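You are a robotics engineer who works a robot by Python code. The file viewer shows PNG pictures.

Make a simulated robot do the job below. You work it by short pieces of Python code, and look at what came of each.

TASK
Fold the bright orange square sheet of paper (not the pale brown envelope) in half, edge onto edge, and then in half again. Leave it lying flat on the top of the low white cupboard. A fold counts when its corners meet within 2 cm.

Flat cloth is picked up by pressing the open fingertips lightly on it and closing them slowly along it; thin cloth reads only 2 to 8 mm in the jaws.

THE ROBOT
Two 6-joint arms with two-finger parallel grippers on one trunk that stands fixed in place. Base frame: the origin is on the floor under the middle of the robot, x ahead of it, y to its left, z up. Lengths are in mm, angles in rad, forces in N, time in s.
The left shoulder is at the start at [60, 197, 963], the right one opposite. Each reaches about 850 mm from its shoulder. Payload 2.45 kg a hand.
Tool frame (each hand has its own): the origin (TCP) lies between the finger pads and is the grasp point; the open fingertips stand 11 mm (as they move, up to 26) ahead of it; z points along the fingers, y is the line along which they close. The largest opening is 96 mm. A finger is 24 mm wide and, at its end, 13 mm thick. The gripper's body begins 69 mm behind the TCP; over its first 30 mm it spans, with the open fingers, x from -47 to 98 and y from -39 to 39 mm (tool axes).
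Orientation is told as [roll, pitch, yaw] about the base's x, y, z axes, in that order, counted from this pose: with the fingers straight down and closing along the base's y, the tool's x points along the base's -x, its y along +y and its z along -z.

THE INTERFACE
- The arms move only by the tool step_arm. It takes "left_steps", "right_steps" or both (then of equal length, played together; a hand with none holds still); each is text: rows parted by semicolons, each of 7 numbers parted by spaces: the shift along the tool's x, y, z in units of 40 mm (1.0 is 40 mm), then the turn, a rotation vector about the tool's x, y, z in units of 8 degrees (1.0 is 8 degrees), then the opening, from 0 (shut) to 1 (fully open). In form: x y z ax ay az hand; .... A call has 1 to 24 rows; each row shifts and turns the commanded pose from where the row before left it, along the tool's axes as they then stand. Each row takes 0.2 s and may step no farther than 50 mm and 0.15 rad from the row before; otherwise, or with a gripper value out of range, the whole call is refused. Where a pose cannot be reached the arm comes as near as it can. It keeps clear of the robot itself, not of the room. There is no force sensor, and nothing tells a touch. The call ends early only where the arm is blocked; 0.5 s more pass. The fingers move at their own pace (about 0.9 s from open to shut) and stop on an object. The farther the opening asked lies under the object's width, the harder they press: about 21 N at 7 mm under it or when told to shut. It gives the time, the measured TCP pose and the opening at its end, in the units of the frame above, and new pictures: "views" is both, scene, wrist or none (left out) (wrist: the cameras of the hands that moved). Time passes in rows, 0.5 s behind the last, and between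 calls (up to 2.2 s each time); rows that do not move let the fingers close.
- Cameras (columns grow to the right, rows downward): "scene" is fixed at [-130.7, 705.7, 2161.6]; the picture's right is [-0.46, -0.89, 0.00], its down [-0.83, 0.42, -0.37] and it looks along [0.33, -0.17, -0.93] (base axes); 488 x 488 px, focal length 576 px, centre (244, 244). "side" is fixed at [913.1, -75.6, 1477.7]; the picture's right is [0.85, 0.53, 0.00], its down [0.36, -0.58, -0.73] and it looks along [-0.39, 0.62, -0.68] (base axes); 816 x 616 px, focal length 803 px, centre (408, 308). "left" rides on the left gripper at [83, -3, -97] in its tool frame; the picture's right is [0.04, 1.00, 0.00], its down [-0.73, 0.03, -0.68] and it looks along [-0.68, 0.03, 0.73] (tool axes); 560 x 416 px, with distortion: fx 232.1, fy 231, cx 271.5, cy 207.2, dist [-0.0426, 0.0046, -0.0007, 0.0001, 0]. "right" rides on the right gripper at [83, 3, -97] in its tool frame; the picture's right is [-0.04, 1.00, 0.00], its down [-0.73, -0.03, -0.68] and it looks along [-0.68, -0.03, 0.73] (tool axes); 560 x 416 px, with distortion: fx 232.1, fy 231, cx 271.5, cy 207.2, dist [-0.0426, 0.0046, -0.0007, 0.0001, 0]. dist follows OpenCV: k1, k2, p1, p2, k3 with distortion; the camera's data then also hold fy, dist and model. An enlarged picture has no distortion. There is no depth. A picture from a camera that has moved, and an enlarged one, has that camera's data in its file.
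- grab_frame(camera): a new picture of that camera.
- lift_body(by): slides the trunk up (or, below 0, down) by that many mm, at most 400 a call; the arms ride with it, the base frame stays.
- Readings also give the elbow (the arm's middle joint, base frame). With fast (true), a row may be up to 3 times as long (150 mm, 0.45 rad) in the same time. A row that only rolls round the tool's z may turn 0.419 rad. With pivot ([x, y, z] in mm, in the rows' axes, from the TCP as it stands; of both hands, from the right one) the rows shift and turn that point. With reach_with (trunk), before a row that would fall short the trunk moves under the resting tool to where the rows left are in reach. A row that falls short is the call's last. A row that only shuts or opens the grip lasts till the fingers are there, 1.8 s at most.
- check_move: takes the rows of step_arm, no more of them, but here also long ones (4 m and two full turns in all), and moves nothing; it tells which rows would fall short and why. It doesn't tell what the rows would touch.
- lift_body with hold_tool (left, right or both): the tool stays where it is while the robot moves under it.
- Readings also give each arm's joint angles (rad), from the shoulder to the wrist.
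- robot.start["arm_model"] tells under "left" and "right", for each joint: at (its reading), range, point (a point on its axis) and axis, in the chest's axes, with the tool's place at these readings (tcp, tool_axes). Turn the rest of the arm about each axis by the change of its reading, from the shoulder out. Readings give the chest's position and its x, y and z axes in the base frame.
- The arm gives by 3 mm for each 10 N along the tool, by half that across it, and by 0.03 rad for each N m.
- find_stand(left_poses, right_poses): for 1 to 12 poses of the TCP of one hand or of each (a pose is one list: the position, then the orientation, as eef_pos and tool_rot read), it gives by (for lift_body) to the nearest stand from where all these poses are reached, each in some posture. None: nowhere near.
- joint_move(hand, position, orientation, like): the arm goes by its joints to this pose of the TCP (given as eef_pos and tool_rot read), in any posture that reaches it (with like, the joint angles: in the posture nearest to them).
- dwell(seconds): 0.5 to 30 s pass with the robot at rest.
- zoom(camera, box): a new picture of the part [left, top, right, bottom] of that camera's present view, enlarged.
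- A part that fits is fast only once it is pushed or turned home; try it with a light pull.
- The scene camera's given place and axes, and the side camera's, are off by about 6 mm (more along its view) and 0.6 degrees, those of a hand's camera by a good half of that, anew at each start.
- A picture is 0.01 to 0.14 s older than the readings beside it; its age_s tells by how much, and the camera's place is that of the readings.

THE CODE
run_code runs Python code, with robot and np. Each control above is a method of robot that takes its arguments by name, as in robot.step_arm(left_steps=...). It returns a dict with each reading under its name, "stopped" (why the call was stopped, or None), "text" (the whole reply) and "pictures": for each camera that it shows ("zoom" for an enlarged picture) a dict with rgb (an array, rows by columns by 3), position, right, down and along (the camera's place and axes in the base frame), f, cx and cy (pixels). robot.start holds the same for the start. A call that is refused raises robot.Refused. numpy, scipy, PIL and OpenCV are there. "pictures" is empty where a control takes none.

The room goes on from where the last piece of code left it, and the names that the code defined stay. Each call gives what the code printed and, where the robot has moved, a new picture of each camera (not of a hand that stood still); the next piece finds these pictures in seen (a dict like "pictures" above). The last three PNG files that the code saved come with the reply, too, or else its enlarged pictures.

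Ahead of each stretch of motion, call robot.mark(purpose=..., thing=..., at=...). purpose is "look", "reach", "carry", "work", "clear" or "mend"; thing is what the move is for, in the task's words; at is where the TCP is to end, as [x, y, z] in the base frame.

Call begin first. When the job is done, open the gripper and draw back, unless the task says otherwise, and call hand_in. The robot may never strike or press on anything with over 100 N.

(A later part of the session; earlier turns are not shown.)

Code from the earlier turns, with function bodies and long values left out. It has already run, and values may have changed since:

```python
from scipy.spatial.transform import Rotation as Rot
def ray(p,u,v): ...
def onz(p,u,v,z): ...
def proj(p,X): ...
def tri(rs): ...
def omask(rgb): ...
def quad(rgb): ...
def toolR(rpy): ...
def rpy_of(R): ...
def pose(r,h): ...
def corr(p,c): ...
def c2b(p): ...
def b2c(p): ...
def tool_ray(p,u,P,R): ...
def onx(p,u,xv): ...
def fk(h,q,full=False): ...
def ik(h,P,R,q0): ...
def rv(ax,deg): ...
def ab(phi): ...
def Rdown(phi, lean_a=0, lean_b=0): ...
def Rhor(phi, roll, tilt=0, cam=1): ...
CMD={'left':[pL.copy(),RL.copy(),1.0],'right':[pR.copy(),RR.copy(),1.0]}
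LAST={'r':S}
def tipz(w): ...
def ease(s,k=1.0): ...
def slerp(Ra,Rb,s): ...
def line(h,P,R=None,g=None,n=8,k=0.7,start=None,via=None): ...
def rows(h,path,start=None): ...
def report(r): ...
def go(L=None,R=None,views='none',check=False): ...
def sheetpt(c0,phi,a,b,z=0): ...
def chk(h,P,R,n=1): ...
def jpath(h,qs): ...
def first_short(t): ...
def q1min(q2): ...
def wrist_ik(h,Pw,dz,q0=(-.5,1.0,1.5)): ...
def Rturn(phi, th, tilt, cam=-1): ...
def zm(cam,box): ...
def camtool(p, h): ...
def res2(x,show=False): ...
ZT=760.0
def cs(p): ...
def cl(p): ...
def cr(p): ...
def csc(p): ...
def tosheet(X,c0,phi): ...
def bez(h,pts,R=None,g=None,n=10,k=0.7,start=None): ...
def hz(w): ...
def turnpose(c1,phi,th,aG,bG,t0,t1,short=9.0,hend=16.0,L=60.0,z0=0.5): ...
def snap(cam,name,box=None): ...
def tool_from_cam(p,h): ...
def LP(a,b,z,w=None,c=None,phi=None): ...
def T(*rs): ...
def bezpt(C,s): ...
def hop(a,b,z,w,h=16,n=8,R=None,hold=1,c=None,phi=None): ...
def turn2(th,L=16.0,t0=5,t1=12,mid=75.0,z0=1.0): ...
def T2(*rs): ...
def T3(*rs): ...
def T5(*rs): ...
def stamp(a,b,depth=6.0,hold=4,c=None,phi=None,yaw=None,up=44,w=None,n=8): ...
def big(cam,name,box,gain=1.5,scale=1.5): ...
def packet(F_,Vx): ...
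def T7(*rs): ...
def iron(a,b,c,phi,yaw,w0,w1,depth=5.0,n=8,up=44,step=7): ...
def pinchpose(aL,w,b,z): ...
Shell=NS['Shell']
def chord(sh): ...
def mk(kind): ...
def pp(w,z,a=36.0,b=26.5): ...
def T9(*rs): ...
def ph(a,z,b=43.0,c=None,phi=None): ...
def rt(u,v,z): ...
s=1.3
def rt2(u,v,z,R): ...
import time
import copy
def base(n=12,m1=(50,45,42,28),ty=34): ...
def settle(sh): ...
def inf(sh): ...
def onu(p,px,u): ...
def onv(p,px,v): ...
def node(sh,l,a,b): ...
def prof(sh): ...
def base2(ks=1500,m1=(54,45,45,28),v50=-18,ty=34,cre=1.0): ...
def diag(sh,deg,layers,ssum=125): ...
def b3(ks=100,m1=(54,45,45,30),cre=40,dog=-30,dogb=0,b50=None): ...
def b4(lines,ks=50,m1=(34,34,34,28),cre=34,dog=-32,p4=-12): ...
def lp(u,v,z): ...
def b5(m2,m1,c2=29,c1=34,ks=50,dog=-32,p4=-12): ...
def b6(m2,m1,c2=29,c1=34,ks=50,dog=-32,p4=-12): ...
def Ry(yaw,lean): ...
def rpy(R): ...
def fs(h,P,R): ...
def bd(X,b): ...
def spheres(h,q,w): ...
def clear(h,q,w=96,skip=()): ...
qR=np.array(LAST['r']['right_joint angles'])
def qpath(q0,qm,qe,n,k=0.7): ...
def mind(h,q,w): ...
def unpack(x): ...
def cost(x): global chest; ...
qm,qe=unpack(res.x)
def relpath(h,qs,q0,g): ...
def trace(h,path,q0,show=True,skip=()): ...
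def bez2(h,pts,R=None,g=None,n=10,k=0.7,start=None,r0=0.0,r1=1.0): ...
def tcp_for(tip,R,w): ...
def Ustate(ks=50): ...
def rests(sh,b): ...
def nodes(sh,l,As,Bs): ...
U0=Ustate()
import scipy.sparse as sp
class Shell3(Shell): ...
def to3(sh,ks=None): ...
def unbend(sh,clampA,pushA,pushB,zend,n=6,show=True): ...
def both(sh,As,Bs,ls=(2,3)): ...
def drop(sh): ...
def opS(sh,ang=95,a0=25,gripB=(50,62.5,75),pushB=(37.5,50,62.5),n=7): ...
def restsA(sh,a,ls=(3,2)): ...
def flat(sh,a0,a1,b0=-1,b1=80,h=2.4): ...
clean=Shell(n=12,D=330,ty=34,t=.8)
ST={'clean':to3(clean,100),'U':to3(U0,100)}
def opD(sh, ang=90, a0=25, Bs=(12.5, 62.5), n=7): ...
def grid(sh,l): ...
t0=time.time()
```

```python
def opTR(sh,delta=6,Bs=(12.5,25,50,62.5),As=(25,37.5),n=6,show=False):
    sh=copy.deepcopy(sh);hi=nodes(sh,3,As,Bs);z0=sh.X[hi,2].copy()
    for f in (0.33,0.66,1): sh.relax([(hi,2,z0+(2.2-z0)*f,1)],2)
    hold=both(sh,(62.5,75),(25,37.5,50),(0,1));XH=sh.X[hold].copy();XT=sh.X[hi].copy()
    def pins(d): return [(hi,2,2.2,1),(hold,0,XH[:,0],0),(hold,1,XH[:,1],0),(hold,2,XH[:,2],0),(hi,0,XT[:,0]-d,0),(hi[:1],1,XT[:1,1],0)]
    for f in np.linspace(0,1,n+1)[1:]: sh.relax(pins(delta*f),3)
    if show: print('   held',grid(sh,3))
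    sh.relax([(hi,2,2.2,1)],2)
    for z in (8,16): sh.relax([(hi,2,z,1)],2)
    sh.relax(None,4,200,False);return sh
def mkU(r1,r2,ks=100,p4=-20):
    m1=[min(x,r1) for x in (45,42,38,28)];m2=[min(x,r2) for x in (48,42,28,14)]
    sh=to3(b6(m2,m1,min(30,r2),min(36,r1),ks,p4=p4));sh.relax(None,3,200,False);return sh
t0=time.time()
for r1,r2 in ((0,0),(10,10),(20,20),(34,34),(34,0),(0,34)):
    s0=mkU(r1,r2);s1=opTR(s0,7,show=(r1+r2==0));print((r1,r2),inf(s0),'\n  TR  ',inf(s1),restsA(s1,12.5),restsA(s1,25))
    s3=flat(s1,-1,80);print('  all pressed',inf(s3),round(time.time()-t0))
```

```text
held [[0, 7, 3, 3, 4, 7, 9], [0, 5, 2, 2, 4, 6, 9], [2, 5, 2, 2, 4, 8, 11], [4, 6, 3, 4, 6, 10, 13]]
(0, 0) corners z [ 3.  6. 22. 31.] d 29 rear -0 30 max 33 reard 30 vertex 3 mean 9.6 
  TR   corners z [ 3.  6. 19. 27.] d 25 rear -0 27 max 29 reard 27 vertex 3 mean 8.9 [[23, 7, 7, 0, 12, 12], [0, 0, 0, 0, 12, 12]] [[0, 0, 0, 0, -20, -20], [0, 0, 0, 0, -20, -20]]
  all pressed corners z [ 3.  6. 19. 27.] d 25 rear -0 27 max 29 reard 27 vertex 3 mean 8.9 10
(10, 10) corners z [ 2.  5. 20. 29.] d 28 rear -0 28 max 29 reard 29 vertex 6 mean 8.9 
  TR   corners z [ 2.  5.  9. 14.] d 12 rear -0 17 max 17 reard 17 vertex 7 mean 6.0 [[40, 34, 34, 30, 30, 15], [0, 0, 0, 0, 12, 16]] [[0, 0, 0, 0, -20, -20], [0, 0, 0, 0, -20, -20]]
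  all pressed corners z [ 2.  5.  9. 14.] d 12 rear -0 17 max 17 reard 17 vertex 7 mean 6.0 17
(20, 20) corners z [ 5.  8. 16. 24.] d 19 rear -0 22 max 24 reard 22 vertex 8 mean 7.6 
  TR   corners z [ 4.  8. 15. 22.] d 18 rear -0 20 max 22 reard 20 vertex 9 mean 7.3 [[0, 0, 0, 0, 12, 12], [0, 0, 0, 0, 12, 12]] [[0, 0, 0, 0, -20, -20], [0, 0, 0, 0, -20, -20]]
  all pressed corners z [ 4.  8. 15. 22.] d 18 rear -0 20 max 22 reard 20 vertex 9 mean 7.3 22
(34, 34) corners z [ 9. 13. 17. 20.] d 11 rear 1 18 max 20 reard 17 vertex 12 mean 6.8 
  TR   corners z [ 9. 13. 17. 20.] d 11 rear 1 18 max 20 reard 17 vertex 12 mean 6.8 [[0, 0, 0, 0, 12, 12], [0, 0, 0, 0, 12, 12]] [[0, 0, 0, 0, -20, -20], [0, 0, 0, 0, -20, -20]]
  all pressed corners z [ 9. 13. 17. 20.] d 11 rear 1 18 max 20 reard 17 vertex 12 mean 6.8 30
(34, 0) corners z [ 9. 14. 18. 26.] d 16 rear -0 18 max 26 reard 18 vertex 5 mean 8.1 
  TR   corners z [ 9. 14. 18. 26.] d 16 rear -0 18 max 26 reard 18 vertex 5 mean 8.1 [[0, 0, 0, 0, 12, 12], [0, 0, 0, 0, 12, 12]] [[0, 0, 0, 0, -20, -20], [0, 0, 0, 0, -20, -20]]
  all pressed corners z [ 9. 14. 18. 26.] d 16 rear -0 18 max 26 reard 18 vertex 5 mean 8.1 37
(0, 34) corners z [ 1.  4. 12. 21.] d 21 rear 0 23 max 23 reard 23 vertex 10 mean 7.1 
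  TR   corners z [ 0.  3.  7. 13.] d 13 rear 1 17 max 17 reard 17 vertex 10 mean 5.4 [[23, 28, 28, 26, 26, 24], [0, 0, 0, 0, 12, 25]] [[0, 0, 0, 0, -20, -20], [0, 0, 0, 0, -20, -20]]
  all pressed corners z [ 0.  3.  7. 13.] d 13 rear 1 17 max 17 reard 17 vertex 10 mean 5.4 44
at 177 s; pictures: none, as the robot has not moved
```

```python
Rs=Ry(-150,15);wH=54.5
Pd=tcp_for(c2b((-137,105,15)),Rs,wH)
Pup=Pd+np.array([0,0,45.])
Lp=bez2('left',[(425,75,640),(425,150,860),(540,290,900),Pup],Rs,n=26,k=0.6,r0=0.05,r1=0.95)
Lp2=line('left',Pd,Rs,n=6,k=0.8,start=Lp[-1])
qL=np.array(LAST['r']['left_joint angles']);qsL=trace('left',Lp+Lp2,qL)
print(robot.check_move(left_steps=rows('left',Lp[:24]))['text'])
print(robot.check_move(left_steps=rows('left',(Lp+Lp2)[1::2]))['text'])
```

```text
[413.  52. 533.] [-0.18  1.35  0.    2.   -2.39  0.5   2.39] e0 step 9 0.000 dq 0.03 (64, 'table', 'body')
[414.  55. 544.] [-0.18  1.32  0.    2.03 -2.37  0.5   2.38] e0 step 12 0.000 dq 0.04 (59, 'table', 'body')
[415.  58. 558.] [-0.18  1.27  0.    2.06 -2.37  0.48  2.32] e0 step 15 0.050 dq 0.06 (57, 'table', 'body')
[417.  63. 575.] [-0.17  1.21  0.    2.1  -2.38  0.45  2.23] e0 step 18 0.085 dq 0.09 (58, 'table', 'body')
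[419.  69. 595.] [-0.16  1.14  0.    2.13 -2.37  0.41  2.1 ] e0 step 21 0.095 dq 0.12 (62, 'table', 'body')
[421.  77. 618.] [-0.14  1.06  0.    2.16 -2.33  0.35  1.94] e0 step 24 0.104 dq 0.17 (68, 'table', 'body')
[424.  86. 642.] [-0.12  0.97  0.    2.19 -2.22  0.29  1.7 ] e0 step 26 0.112 dq 0.24 (74, 'table', 'body')
[428.  96. 668.] [-0.1   0.88  0.    2.2  -1.97  0.22  1.3 ] e0 step 28 0.119 dq 0.39 (81, 'table', 'body')
[433. 109. 694.] [-0.08  0.79  0.    2.19 -1.44  0.18  0.61] e0 step 30 0.124 dq 0.69 (88, 'table', 'body')
[439. 123. 721.] [-0.05  0.71  0.    2.17 -0.79  0.21 -0.19] e0 step 31 0.129 dq 0.80 (96, 'table', 'tip')
[446. 138. 746.] [-0.03  0.64  0.    2.13 -0.44  0.32 -0.7 ] e0 step 31 0.132 dq 0.52 (98, 'table', 'tip')
[455. 155. 771.] [ 0.    0.59  0.    2.06 -0.27  0.45 -1.03] e0 step 31 0.134 dq 0.32 (100, 'table', 'tip')
[465. 173. 793.] [ 0.03  0.56  0.    1.98 -0.2   0.58 -1.27] e0 step 30 0.135 dq 0.24 (93, 'cupboard', 'pad')
[476. 192. 812.] [ 0.06  0.54  0.    1.88 -0.16  0.72 -1.47] e0 step 30 0.135 dq 0.20 (81, 'cupboard', 'tip')
[489. 212. 829.] [ 0.08  0.55  0.    1.77 -0.14  0.85 -1.65] e0 step 28 0.134 dq 0.18 (73, 'cupboard', 'tip')
[502. 231. 842.] [ 0.11  0.57  0.    1.65 -0.14  0.98 -1.81] e0 step 27 0.132 dq 0.17 (70, 'cupboard', 'tip')
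[516. 250. 852.] [ 0.13  0.61  0.    1.52 -0.14  1.1  -1.97] e0 step 26 0.129 dq 0.16 (71, 'cupboard', 'tip')
[531. 269. 859.] [ 0.15  0.66  0.    1.38 -0.15  1.21 -2.12] e0 step 24 0.124 dq 0.15 (74, 'cupboard', 'tip')
[545. 286. 862.] [ 0.17  0.72  0.    1.24 -0.17  1.31 -2.26] e0 step 23 0.119 dq 0.14 (78, 'cupboard', 'tip')
[558. 302. 863.] [ 0.18  0.79  0.    1.09 -0.19  1.41 -2.39] e0 step 21 0.112 dq 0.15 (79, 'cupboard', 'tip')
[571. 317. 862.] [ 0.2   0.86  0.    0.94 -0.2   1.5  -2.52] e0 step 19 0.104 dq 0.16 (78, 'cupboard', 'tip')
[583. 329. 859.] [ 0.21  0.95  0.    0.77 -0.23  1.59 -2.64] e0 step 17 0.095 dq 0.17 (75, 'cupboard', 'tip')
[593. 340. 855.] [ 0.22  1.05  0.    0.57 -0.25  1.7  -2.75] e0 step 15 0.085 dq 0.20 (71, 'cupboard', 'tip')
[602. 349. 851.] [ 0.22  1.21  0.    0.23 -0.27  1.86 -2.86] e1 step 13 0.050 dq 0.34 (66, 'cupboard', 'tip')
[609. 356. 846.] [ 0.23  1.22  0.    0.23 -0.27  1.84 -2.87] e7 step 11 0.000 dq 0.03 (61, 'cupboard', 'tip')
[614. 362. 842.] [ 0.24  1.22  0.    0.23 -0.27  1.82 -2.88] e11 step 9 0.000 dq 0.02 (57, 'cupboard', 'tip')
[614. 362. 838.] [ 0.24  1.23  0.    0.23 -0.27  1.81 -2.88] e11 step 4 0.000 dq 0.01 (52, 'cupboard', 'tip')
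[614. 362. 830.] [ 0.25  1.24  0.    0.23 -0.27  1.8  -2.88] e10 step 8 0.000 dq 0.01 (44, 'cupboard', 'tip')
[614. 362. 820.] [ 0.25  1.25  0.    0.23 -0.27  1.79 -2.88] e9 step 10 0.000 dq 0.02 (35, 'cupboard', 'tip')
[614. 362. 809.] [ 0.26  1.27  0.    0.23 -0.27  1.77 -2.88] e8 step 10 0.000 dq 0.02 (25, 'cupboard', 'tip')
[614. 362. 801.] [ 0.26  1.28  0.    0.23 -0.27  1.76 -2.88] e8 step 8 0.000 dq 0.01 (16, 'cupboard', 'tip')
[614. 362. 797.] [ 0.27  1.29  0.    0.23 -0.27  1.76 -2.88] e8 step 4 0.000 dq 0.01 (12, 'cupboard', 'tip')
every row is in reach
left hand would fall short: row 13, 14, 15, 16 (row 13: the arm is stretched; short by 20.0 mm and 0.0 rad; no clear posture reaches the last pose from here; it does with the tool turned by [0.14, -0.227, 0.0] rad about the base axes; with reach_with the robot looks for a place from which the rows are in reach)
at 177 s; pictures: scene, side
```

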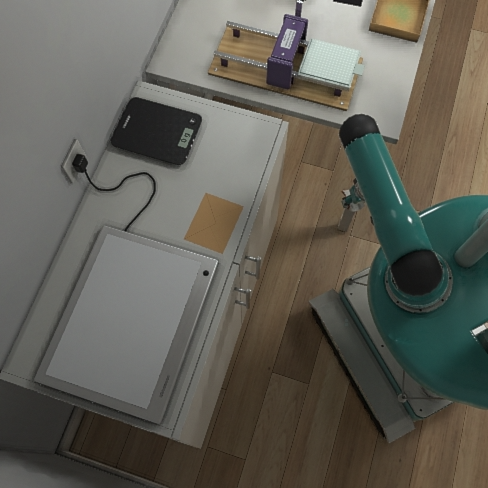

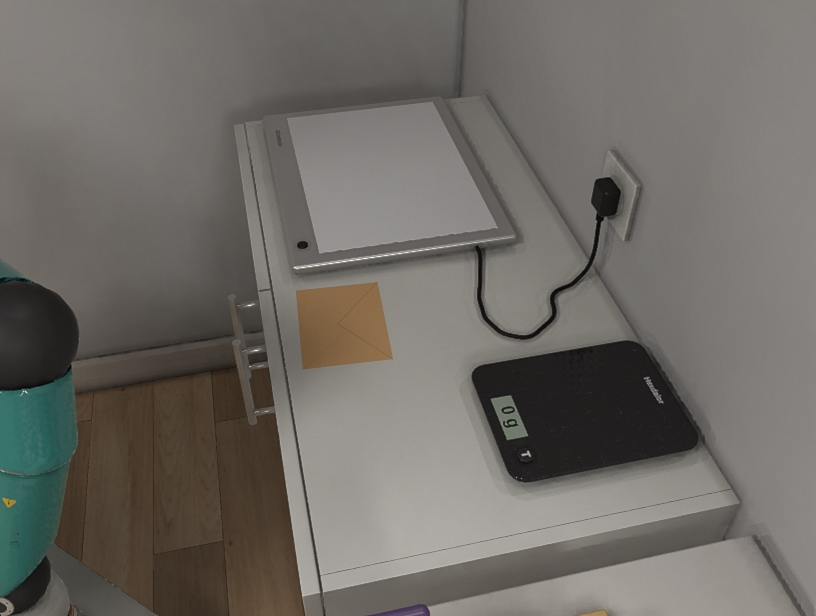

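```python
Rs=Ry(-140,9)
Pd=tcp_for(c2b((-150,92,17)),Rs,wH);Pup=Pd+np.array([0,0,40.])
n=28
Lp=bez2('left',[(430,70,640),(430,140,860),(530,290,900),Pup],n=n,k=0.6)
e_=np.degrees(Rot.from_matrix(CMD['left'][1]@np.diag([-1.,1,-1])).as_euler('xyz'));print(e_)
for i,p in enumerate(Lp):
    s_=ease((i+1)/n,0.6);yaw=e_[2]+(-140-e_[2])*np.clip((s_-0.12)/0.85,0,1)
    lean=np.interp(s_,[0,0.3,0.6,1],[-e_[1],0,0,9]);p[1]=Ry(yaw,lean)
Lp2=line('left',Pd,Rs,n=6,k=0.8,start=Lp[-1])
qsL=trace('left',Lp+Lp2,qL)
print(robot.check_move(left_steps=rows('left',Lp[:24]))['text'])
print(robot.check_move(left_steps=rows('left',(Lp+Lp2)[1::2]))['text'])
```

```text
[ -0.06 -12.72 -10.08]
[413.  51. 532.] [-0.18  1.35  0.    1.99 -2.35  0.49  2.36] e0 step 8 0.012 dq 0.04 (63, 'table', 'body')
[415.  53. 542.] [-0.19  1.32  0.    2.   -2.29  0.46  2.3 ] e0 step 11 0.015 dq 0.06 (57, 'table', 'body')
[416.  56. 555.] [-0.19  1.28  0.    2.01 -2.21  0.43  2.22] e0 step 13 0.018 dq 0.08 (52, 'table', 'body')
[418.  60. 570.] [-0.2   1.23  0.    2.03 -2.1   0.4   2.11] e0 step 16 0.021 dq 0.11 (48, 'table', 'body')
[420.  64. 588.] [-0.2   1.17  0.    2.04 -1.94  0.37  1.95] e0 step 18 0.024 dq 0.16 (47, 'table', 'body')
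[422.  70. 608.] [-0.2   1.11  0.    2.05 -1.74  0.34  1.65] e0 step 21 0.096 dq 0.30 (49, 'table', 'body')
[425.  77. 630.] [-0.19  1.04  0.    2.06 -1.48  0.33  1.28] e0 step 23 0.103 dq 0.37 (51, 'table', 'body')
[428.  86. 653.] [-0.19  0.97  0.    2.05 -1.2   0.35  0.89] e0 step 25 0.109 dq 0.39 (53, 'table', 'body')
[432.  96. 677.] [-0.19  0.91  0.    2.04 -0.97  0.41  0.54] e0 step 27 0.115 dq 0.35 (57, 'table', 'body')
[437. 108. 702.] [-0.19  0.84  0.    2.03 -0.83  0.47  0.26] e0 step 28 0.116 dq 0.27 (66, 'table', 'body')
[442. 121. 726.] [-0.17  0.77  0.    2.03 -0.74  0.52  0.03] e0 step 28 0.118 dq 0.23 (82, 'table', 'body')
[448. 135. 750.] [-0.16  0.71  0.    2.02 -0.66  0.58 -0.2 ] e0 step 29 0.121 dq 0.23 (98, 'table', 'knuckle')
[456. 151. 772.] [-0.14  0.65  0.    1.99 -0.6   0.64 -0.42] e0 step 28 0.123 dq 0.22 (103, 'table', 'knuckle')
[464. 168. 793.] [-0.11  0.6   0.    1.95 -0.55  0.7  -0.63] e0 step 28 0.124 dq 0.21 (93, 'cupboard', 'tip')
[473. 186. 811.] [-0.08  0.57  0.    1.91 -0.52  0.77 -0.84] e0 step 27 0.124 dq 0.21 (81, 'cupboard', 'tip')
[484. 204. 826.] [-0.05  0.55  0.    1.85 -0.49  0.82 -1.04] e0 step 26 0.123 dq 0.20 (73, 'cupboard', 'tip')
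[494. 223. 839.] [-0.01  0.54  0.    1.79 -0.44  0.87 -1.25] e0 step 25 0.122 dq 0.21 (70, 'cupboard', 'tip')
[506. 241. 849.] [ 0.02  0.54  0.    1.71 -0.4   0.93 -1.45] e0 step 24 0.120 dq 0.21 (70, 'cupboard', 'tip')
[517. 259. 856.] [ 0.06  0.55  0.    1.63 -0.37  0.98 -1.64] e0 step 22 0.116 dq 0.19 (73, 'cupboard', 'tip')
[528. 276. 860.] [ 0.1   0.58  0.    1.54 -0.34  1.04 -1.82] e0 step 21 0.112 dq 0.18 (77, 'cupboard', 'tip')
[540. 293. 862.] [ 0.13  0.62  0.    1.44 -0.31  1.1  -1.98] e0 step 20 0.106 dq 0.16 (78, 'cupboard', 'tip')
[550. 307. 862.] [ 0.16  0.66  0.    1.35 -0.3   1.16 -2.13] e0 step 18 0.100 dq 0.15 (78, 'cupboard', 'tip')
[560. 320. 860.] [ 0.18  0.71  0.    1.25 -0.29  1.22 -2.26] e0 step 17 0.093 dq 0.13 (76, 'cupboard', 'tip')
[569. 332. 856.] [ 0.2   0.76  0.    1.15 -0.28  1.28 -2.38] e0 step 15 0.085 dq 0.12 (72, 'cupboard', 'tip')
[577. 342. 852.] [ 0.22  0.81  0.    1.05 -0.28  1.33 -2.48] e0 step 13 0.076 dq 0.10 (68, 'cupboard', 'tip')
[584. 350. 848.] [ 0.23  0.86  0.    0.96 -0.28  1.38 -2.57] e0 step 11 0.067 dq 0.09 (64, 'cupboard', 'tip')
[589. 356. 843.] [ 0.24  0.9   0.    0.89 -0.28  1.42 -2.61] e0 step 9 0.021 dq 0.08 (59, 'cupboard', 'tip')
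[593. 361. 840.] [ 0.25  0.93  0.    0.82 -0.27  1.45 -2.63] e0 step 7 0.006 dq 0.06 (56, 'cupboard', 'tip')
[593. 361. 836.] [ 0.25  0.94  0.    0.83 -0.27  1.44 -2.63] e0 step 4 0.000 dq 0.01 (52, 'cupboard', 'tip')
[593. 361. 829.] [ 0.25  0.94  0.    0.84 -0.27  1.42 -2.63] e0 step 7 0.000 dq 0.02 (45, 'cupboard', 'tip')
[593. 361. 820.] [ 0.26  0.95  0.    0.85 -0.27  1.4  -2.63] e0 step 9 0.000 dq 0.02 (36, 'cupboard', 'tip')
[593. 361. 811.] [ 0.26  0.96  0.    0.86 -0.28  1.38 -2.63] e0 step 9 0.000 dq 0.02 (27, 'cupboard', 'tip')
[593. 361. 803.] [ 0.27  0.97  0.    0.87 -0.28  1.36 -2.63] e0 step 7 0.000 dq 0.02 (19, 'cupboard', 'tip')
[593. 361. 800.] [ 0.27  0.97  0.    0.88 -0.28  1.35 -2.62] e0 step 4 0.000 dq 0.01 (16, 'cupboard', 'tip')
every row is in reach
every row is in reach
at 177 s; pictures: scene, side
```

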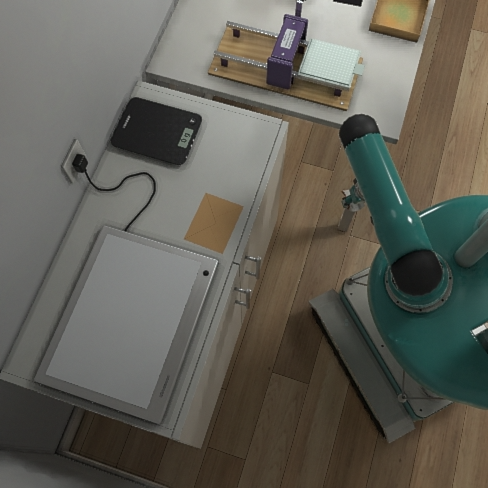

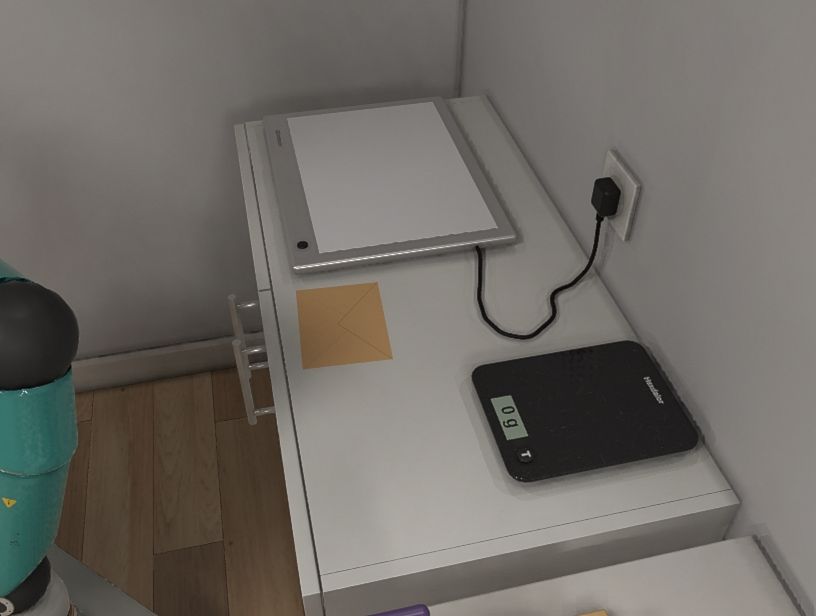

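```python
n=24
Lp=bez2('left',[(428,74,640),(428,142,860),(530,290,900),Pup],n=n,k=0.6)
for i,p in enumerate(Lp):
    s_=ease((i+1)/n,0.6);yaw=e_[2]+(-140-e_[2])*np.clip((s_-0.1)/0.9,0,1)
    lean=np.interp(s_,[0,0.3,0.6,1],[-e_[1],0,0,9]);p[1]=Ry(yaw,lean)
print(max(Rot.from_matrix(b_[1]@a_[1].T).magnitude() for a_,b_ in zip(Lp,Lp[1:])))
t=robot.check_move(left_steps=rows('left',Lp))['text'];print(t)
if t.startswith('every row'):
    robot.mark(purpose='carry',thing='folded orange sheet of paper',at=[float(x) for x in Pd])
    r=go(L=Lp)
    z1=big('side','z1',[260,380,440,540],1.0,1.3)
    z3=big('left','z3',[140,90,400,290],1.2,1.3)
```

```text
0.1362488593354027
every row is in reach
left tcp [-149.81   94.56   78.9 ] err [-0.13 -1.01 -0.75] rot err [ 0.15 -0.3  -0.1 ] w 53.6 tip [-150.02   91.02   56.1 ] q [ 0.25  0.93  0.    0.83 -0.27  1.44 -2.63]
right tcp [ 280.14 -451.98  290.1 ] err [-1.18  1.27 -0.25] rot err [-0.17  0.25 -0.07] w 0.0 tip [ 295.58 -434.18  280.57] q [ 0.32 -0.11  0.    2.24  2.21  0.29  1.52]
t 182.0 stopped None chest [-0.5, -1.9, 960.5]
at 182 s; pictures: scene, left, side, z1.png, z3.png
```

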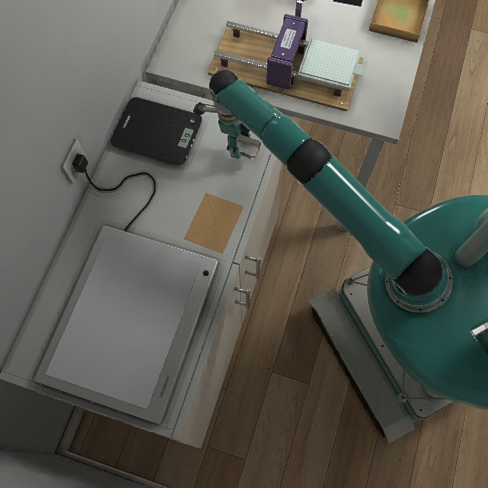

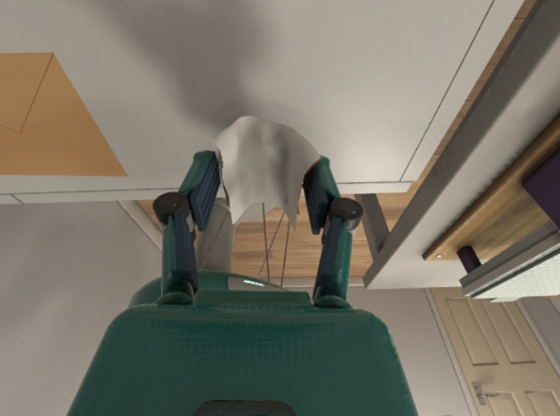

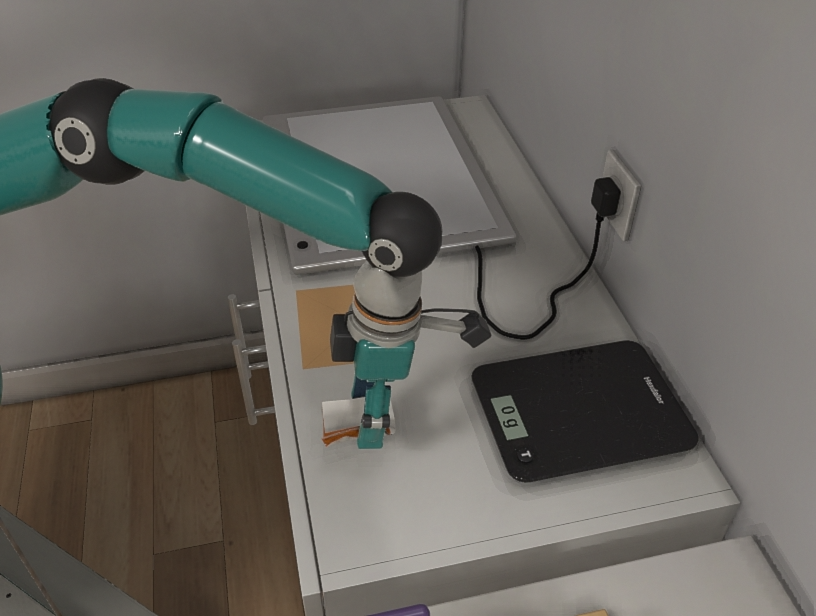

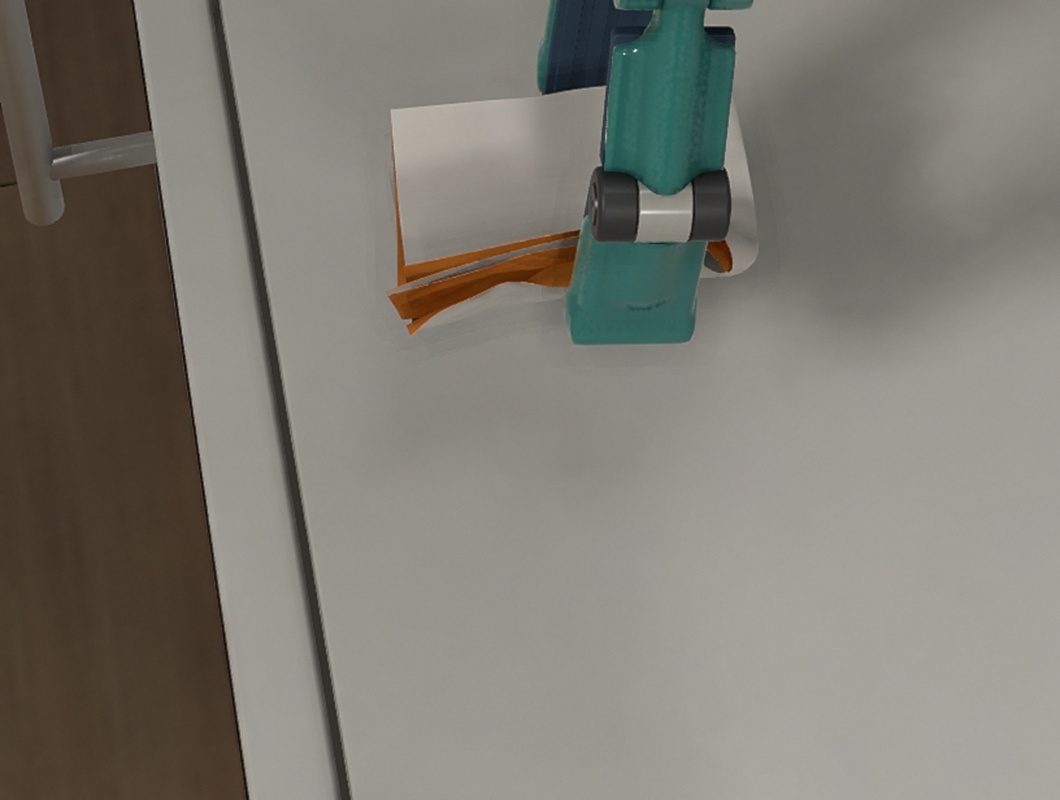

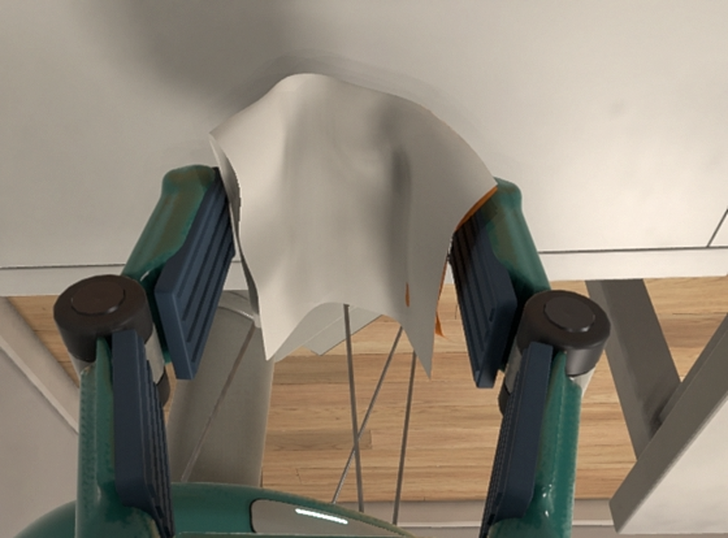

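```python
Lp=line('left',Pd,Rs,n=6,k=0.8)
for w,z in [(60,15.5),(66,14),(73,13),(80,13),(86,15)]:
    Lp.append([tcp_for(c2b((-150,92,z)),Rs,w),Rs,w/96])
Lp+=line('left',tcp_for(c2b((-150,86,56)),Ry(-135,0),86),Ry(-135,0),n=7,k=0.8,start=Lp[-1])
qRn=np.array(LAST['r']['right_joint angles'])
Rw=Rturn(30,180,12);Pw=rt2(-146,-62,46,Rw)
qw,e=ik('right',Pw,Rw,qR);print(np.round(qw,2),e)
qs=qpath(qRn,qm,qw,19,0.6)
Rp=relpath('right',qs,qRn,0.0)
dP=Pw-Rp[-1][0];dR=Rw@Rp[-1][1].T
for i,p in enumerate(Rp):
    f=(i+1)/len(Rp);p[0]=p[0]+dP*f;p[1]=slerp(np.eye(3),dR,f)@p[1]
Lp+=[Lp[-1]]*(len(Rp)-len(Lp))
_=trace('right',Rp,qRn)
t=robot.check_move(left_steps=rows('left',Lp),right_steps=rows('right',Rp))['text'];print(t)
```

```text
[-0.42  1.15  0.    1.85  2.21  0.93  1.6 ] 1.3961657461424432e-13
[ 517. -311. 1047.] [ 0.29 -0.08  0.    2.25  2.2   0.3   1.5 ] e0 step 22 0.057 dq 0.03 (209, 'items', 'tip')
[ 522. -284. 1043.] [ 0.23 -0.06  0.    2.25  2.18  0.29  1.5 ] e0 step 28 0.075 dq 0.05 (189, 'items', 'tip')
[ 527. -251. 1038.] [ 0.17 -0.02  0.    2.25  2.15  0.29  1.49] e0 step 34 0.088 dq 0.06 (167, 'items', 'tip')
[ 531. -213. 1032.] [0.1  0.02 0.   2.25 2.13 0.29 1.49] e0 step 38 0.098 dq 0.07 (144, 'items', 'tip')
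[ 533. -172. 1025.] [0.03 0.06 0.   2.24 2.1  0.3  1.49] e0 step 41 0.103 dq 0.07 (123, 'items', 'tip')
[ 533. -130. 1016.] [-0.05  0.12  0.    2.23  2.08  0.31  1.49] e0 step 44 0.105 dq 0.07 (106, 'items', 'tip')
[ 530.  -86. 1006.] [-0.12  0.19  0.    2.22  2.06  0.33  1.49] e0 step 45 0.104 dq 0.07 (94, 'items', 'tip')
[525. -43. 995.] [-0.18  0.26  0.    2.2   2.04  0.36  1.49] e0 step 45 0.100 dq 0.07 (82, 'items', 'tip')
[519.  -1. 982.] [-0.24  0.34  0.    2.18  2.03  0.39  1.5 ] e0 step 44 0.094 dq 0.08 (71, 'items', 'tip')
[512.  39. 967.] [-0.29  0.42  0.    2.15  2.03  0.44  1.51] e0 step 43 0.088 dq 0.09 (73, 'items', 'tip')
[504.  75. 950.] [-0.33  0.51  0.    2.12  2.04  0.49  1.52] e0 step 41 0.082 dq 0.09 (74, 'items', 'body')
[497. 108. 932.] [-0.37  0.61  0.    2.08  2.05  0.54  1.53] e0 step 38 0.078 dq 0.09 (66, 'items', 'body')
[490. 137. 913.] [-0.39  0.7   0.    2.05  2.07  0.61  1.54] e0 step 35 0.075 dq 0.09 (65, 'items', 'body')
[485. 162. 894.] [-0.41  0.79  0.    2.01  2.09  0.67  1.55] e0 step 32 0.073 dq 0.09 (48, 'items', 'cam')
[482. 182. 874.] [-0.42  0.88  0.    1.97  2.11  0.73  1.56] e0 step 28 0.072 dq 0.09 (36, 'items', 'cam')
[479. 198. 855.] [-0.42  0.97  0.    1.93  2.14  0.79  1.58] e0 step 25 0.068 dq 0.08 (36, 'items', 'cam')
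[478. 209. 838.] [-0.42  1.04  0.    1.9   2.17  0.85  1.59] e0 step 21 0.063 dq 0.07 (42, 'items', 'cam')
[478. 217. 823.] [-0.42  1.1   0.    1.87  2.19  0.9   1.6 ] e0 step 17 0.054 dq 0.06 (45, 'items', 'arm')
[478. 222. 811.] [-0.42  1.15  0.    1.85  2.21  0.93  1.6 ] e0 step 13 0.042 dq 0.05 (47, 'items', 'arm')
every row is in reach
at 182 s; pictures: scene, side
```

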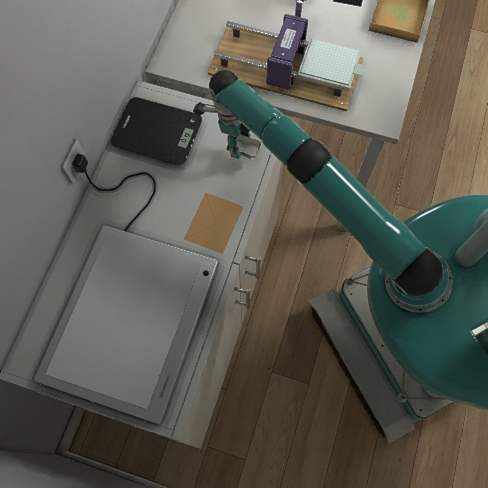

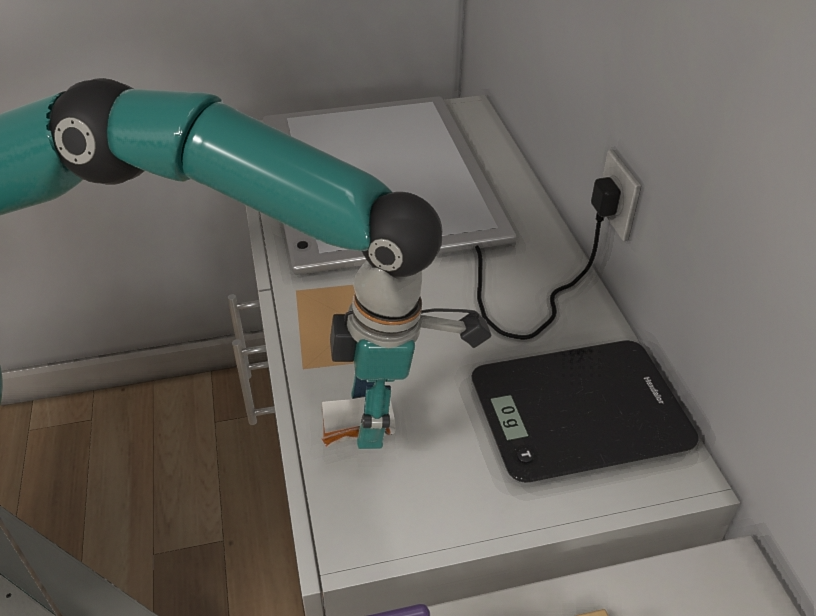

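```python
robot.mark(purpose='carry',thing='folded orange sheet of paper',at=[float(x) for x in Pd])
r=go(L=Lp,R=Rp)
z1=big('side','z1',[280,405,420,525],1.0,1.3)
z3=big('left','z3',[170,50,380,220],1.2,1.3)
z2=big('right','z2',[220,0,370,120],1.4,1.3)
```

```text
left tcp [-149.48   84.45   70.4 ] err [ 0.52 -1.55 -0.55] rot err [-0.   -0.11 -0.05] w 85.7 tip [-149.45   84.45   55.35] q [ 0.22  0.78  0.    1.18 -0.38  1.14 -2.43]
right tcp [-133.31  -80.99   51.9 ] err [-0.02  3.03  0.49] rot err [ 0.02  0.15 -0.03] w 0.0 tip [-145.75  -59.45   46.66] q [-0.42  1.14  0.    1.84  2.2   0.93  1.62]
t 186.3 stopped None chest [-0.4, -1.8, 960.5]
at 186 s; pictures: scene, right, left, side, z1.png, z3.png, z2.png
```

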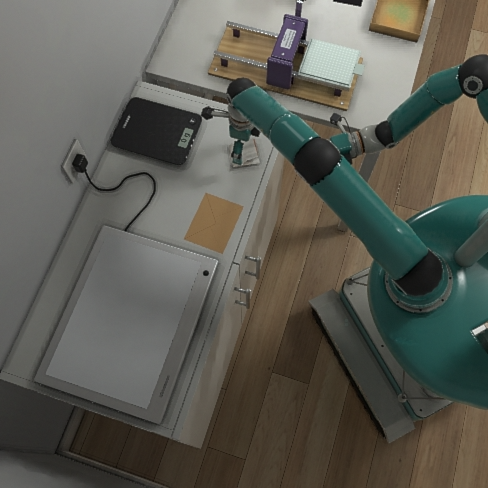

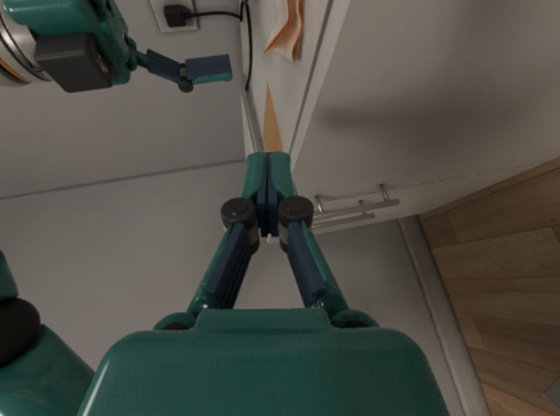

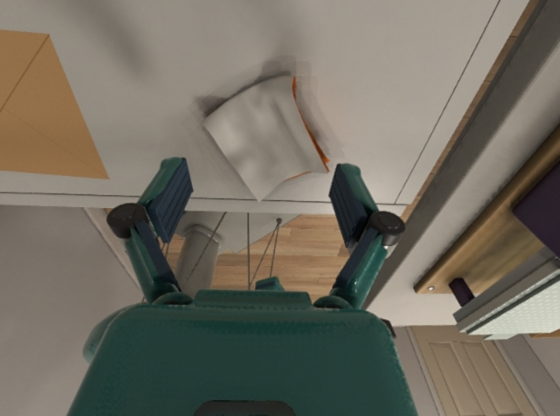

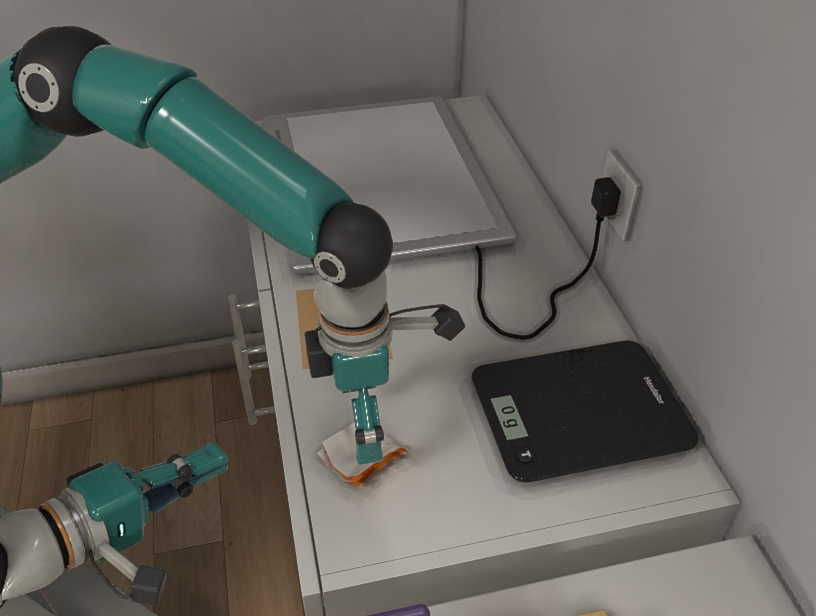

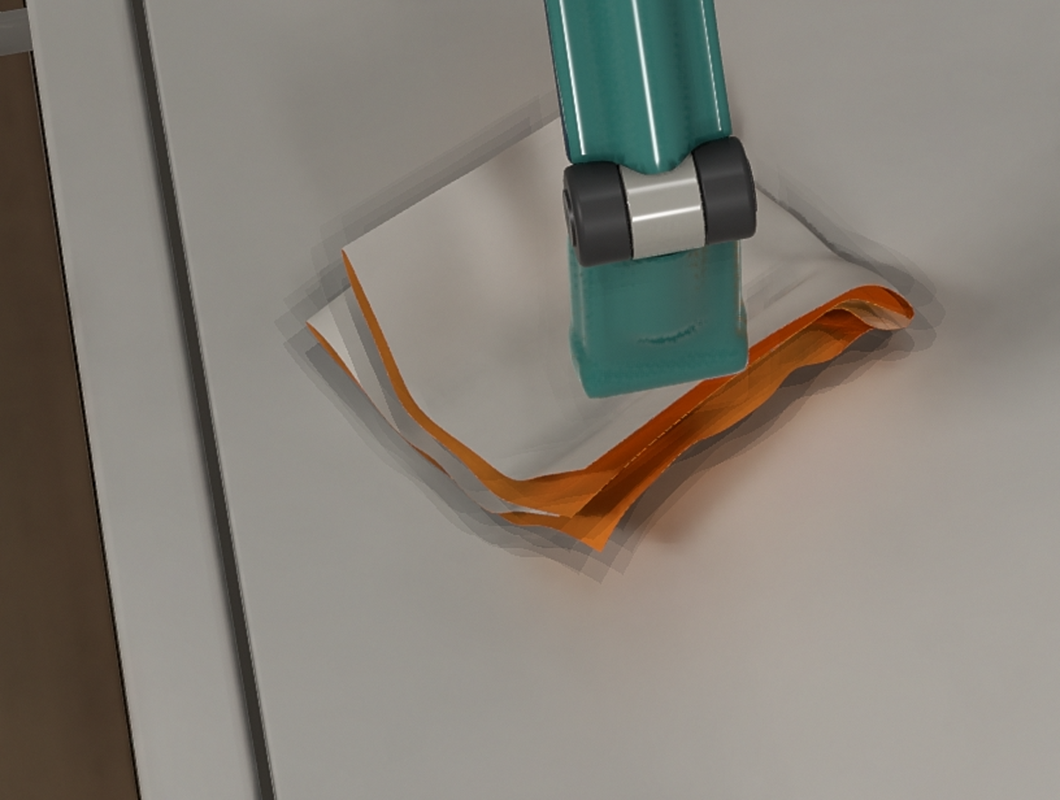

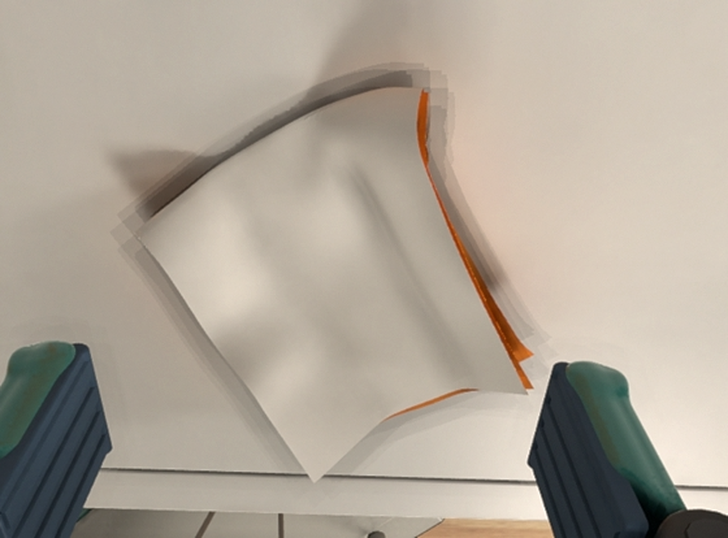

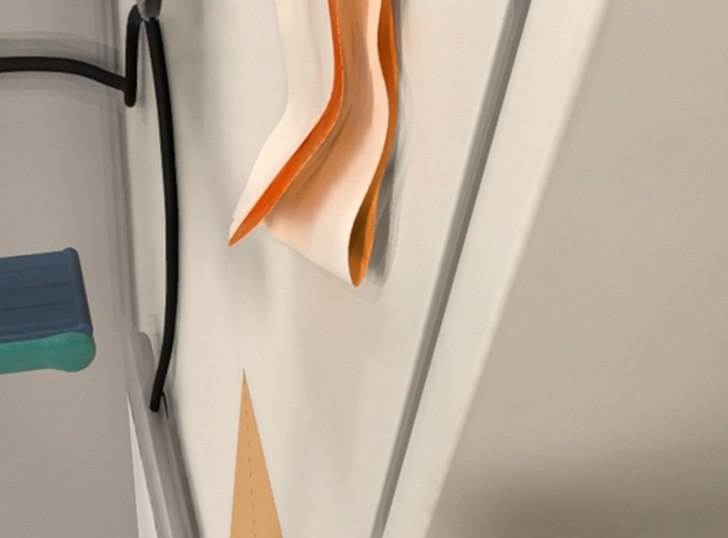

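```python
S=cs(z1);Rr=cr(z2);Lc=cl(z3);Q={}
def T(**kw):
    cams={'S':S,'R':Rr,'L':Lc}
    X,e=tri([ray(cams[k],v[0]/s,v[1]/s) for k,v in kw.items()]);return b2c(X),np.round(e,1)
for k,kw in {'P1':dict(S=(586,469),L=(527,394)),'P2':dict(S=(574,516),L=(532,388)),'P4':dict(S=(603,549),L=(534,355)),'crease':dict(S=(913,315),L=(428,90)),'rear up':dict(S=(343,250),L=(315,483),R=(229,246)),'rear low':dict(S=(307,323),R=(358,286)),'P1 k50':dict(S=(413,402),L=(390,415)),'P1 k25':dict(S=(515,480),L=(478,390)),'vertex':dict(L=(139,237),R=(266,228))}.items():
    Q[k],e=T(**kw);print(k,np.round(Q[k],1),e)
print('gaps',np.linalg.norm(Q['P1']-Q['P4']),np.linalg.norm(Q['rear up']-Q['rear low']))
print('vertex onz',np.round(b2c(onz(Lc,139/s,237/s,ZT+13)),1))
```

```text
P1 [-102.5   73.9   30.1] [0.6 0.6]
P2 [-99.4  71.1  23.2] [0.5 0.5]
P4 [-98.2  75.2  14.8] [0.6 0.6]
crease [-131.3  132.4   14.1] [0.9 0.9]
rear up [-152.8   43.4   30.1] [0.1 1.3 1.3]
rear low [-158.5   36.5    6.7] [0.5 0.5]
P1 k50 [-133.2   51.9   11.7] [1.8 1.8]
P1 k25 [-111.5   64.7   16.9] [1.6 1.6]
vertex [-194.    98.7    8.7] [1. 1.]
gaps 15.98142117446162 25.04677860616741
vertex onz [-191.9  101.3   13. ]
at 186 s; pictures: none, as the robot has not moved
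```

```python
wU=34.
def lpw(u,v,z,w): return c2b((u,v,z+hz(w)))
def RLy(yaw): return Ry(yaw,0)
def chk(Lp=None,Rp=None):
    n=max(len(Lp or []),len(Rp or []));kw={}
    for h,p in (('left',Lp),('right',Rp)):
        if p: kw[h+'_steps']=rows(h,list(p)+[p[-1]]*(n-len(p)))
    t=robot.check_move(**kw)['text'];print(t);return t.startswith('every row')
def hand_pts(P_,R_,w):
    S_=[(P_+R_@[x,y,-88],22) for x in (-25,0,25) for y in (-20,20)]+[(P_+R_@[88,0,-105],26),(P_+R_@[50,0,-125],12),(P_+R_@[0,0,-135],46),(P_+R_@[0,0,-175],40)]
    for sg in (-1,1):
        for x in (-5,5): S_+=[(P_+R_@[x,sg*(w/2+6.5),tipz(w)-7],7.5),(P_+R_@[x,sg*(w/2+8),tipz(w)-25],9),(P_+R_@[x*1.5,sg*(w/2+10),tipz(w)-45],11),(P_+R_@[x,sg*(w/4+14),-50],10)]
    return S_
def hh(a,b): return round(min(np.linalg.norm(p-q)-r1-r2 for p,r1 in hand_pts(a[0],a[1],a[2]*96) for q,r2 in hand_pts(b[0],b[1],b[2]*96)))
for yawL in (45,-135):
    A_=[lpw(-130,14.5,-1.6,wU),RLy(yawL),wU/96]
    Lh=[[lpw(-143,87,50,wU),RLy(-75),wU/96],[lpw(-143,87,0,wU),RLy(-16),wU/96],[lpw(-135,60,0,wU),RLy((yawL-16)/2),wU/96],A_]
    Rh=[list(CMD['right'])]*4
    for (u,v,z,yw,tl) in [(-165,-6,42,30,8),(-165,-10,4,30,8),(-140,-10,4,24,8),(-118,-10,4,18,8)]:
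        Rr_=Rturn(yw,180,tl);Rh.append([rt2(u,v,z,Rr_),Rr_,0.]);print(hh(A_,Rh[-1]),end=' ')
    chk(Lh,Rh)
```

```text
-2 9 15 10 every row is in reach
-2 9 15 10 every row is in reach
at 186 s; pictures: scene, side
```

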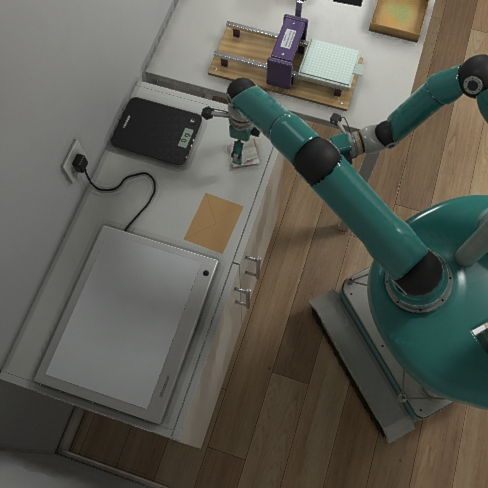

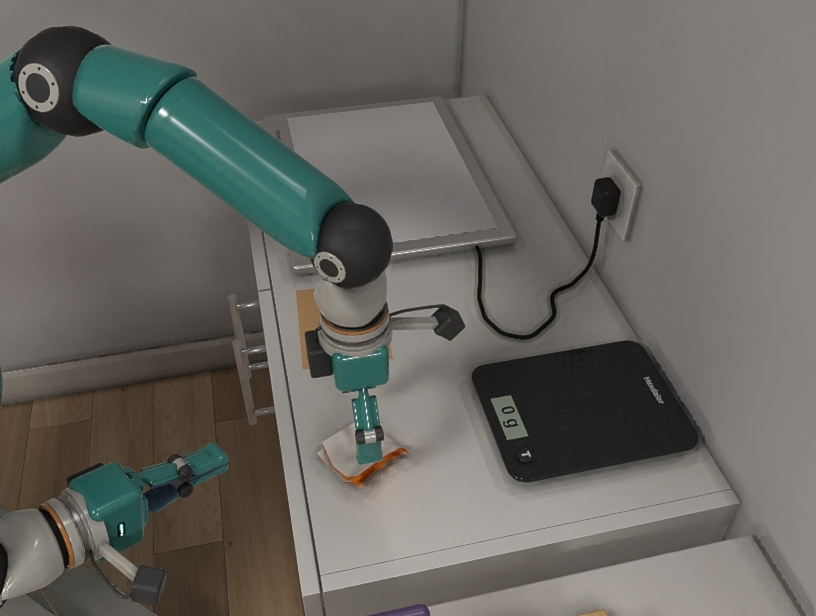

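```python
cx_=(-143.5,87.2);n=17
Lp=[]
for i in range(1,n+1):
    s_=ease(i/n,0.45);w=86+(wU-86)*min(1,s_*1.15)
    Lp.append([lpw(-150+(cx_[0]+150)*s_,86+(cx_[1]-86)*s_,54.7+(38-54.7)*s_**2,w),RLy(-135+119*s_),w/96])
Lp+=line('left',lpw(*cx_,-1.7,wU),n=7,k=0.7,start=Lp[-1]);
print(max(Rot.from_matrix(b_[1]@a_[1].T).magnitude() for a_,b_ in zip(Lp,Lp[1:])))
if chk(Lp):
    robot.mark(purpose='mend',thing='folded orange sheet of paper',at=[float(x) for x in Lp[-1][0]])
    r=go(L=Lp)
    z1=big('side','z1',[280,405,420,525],1.0,1.3)
    z3=big('left','z3',[150,90,390,280],1.2,1.3)
    z2=big('right','z2',[220,0,370,120],1.4,1.3)
```

```text
0.14956686593388108
every row is in reach
left tcp [-143.75   85.63   26.8 ] err [-0.25 -1.57  1.83] rot err [ 0.18 -0.1   0.01] w 34.2 tip [-143.71   85.71    1.45] q [ 0.24  0.85  0.    1.19 -0.39  1.04 -0.33]
right tcp [-133.59  -81.41   52.1 ] err [-0.31  2.61  0.69] rot err [ 0.02  0.15 -0.03] w 0.0 tip [-146.03  -59.87   46.86] q [-0.42  1.14  0.    1.84  2.2   0.92  1.62]
t 191.5 stopped None chest [-0.8, -2.1, 960.7]
at 192 s; pictures: scene, left, side, z1.png, z3.png, z2.png
```

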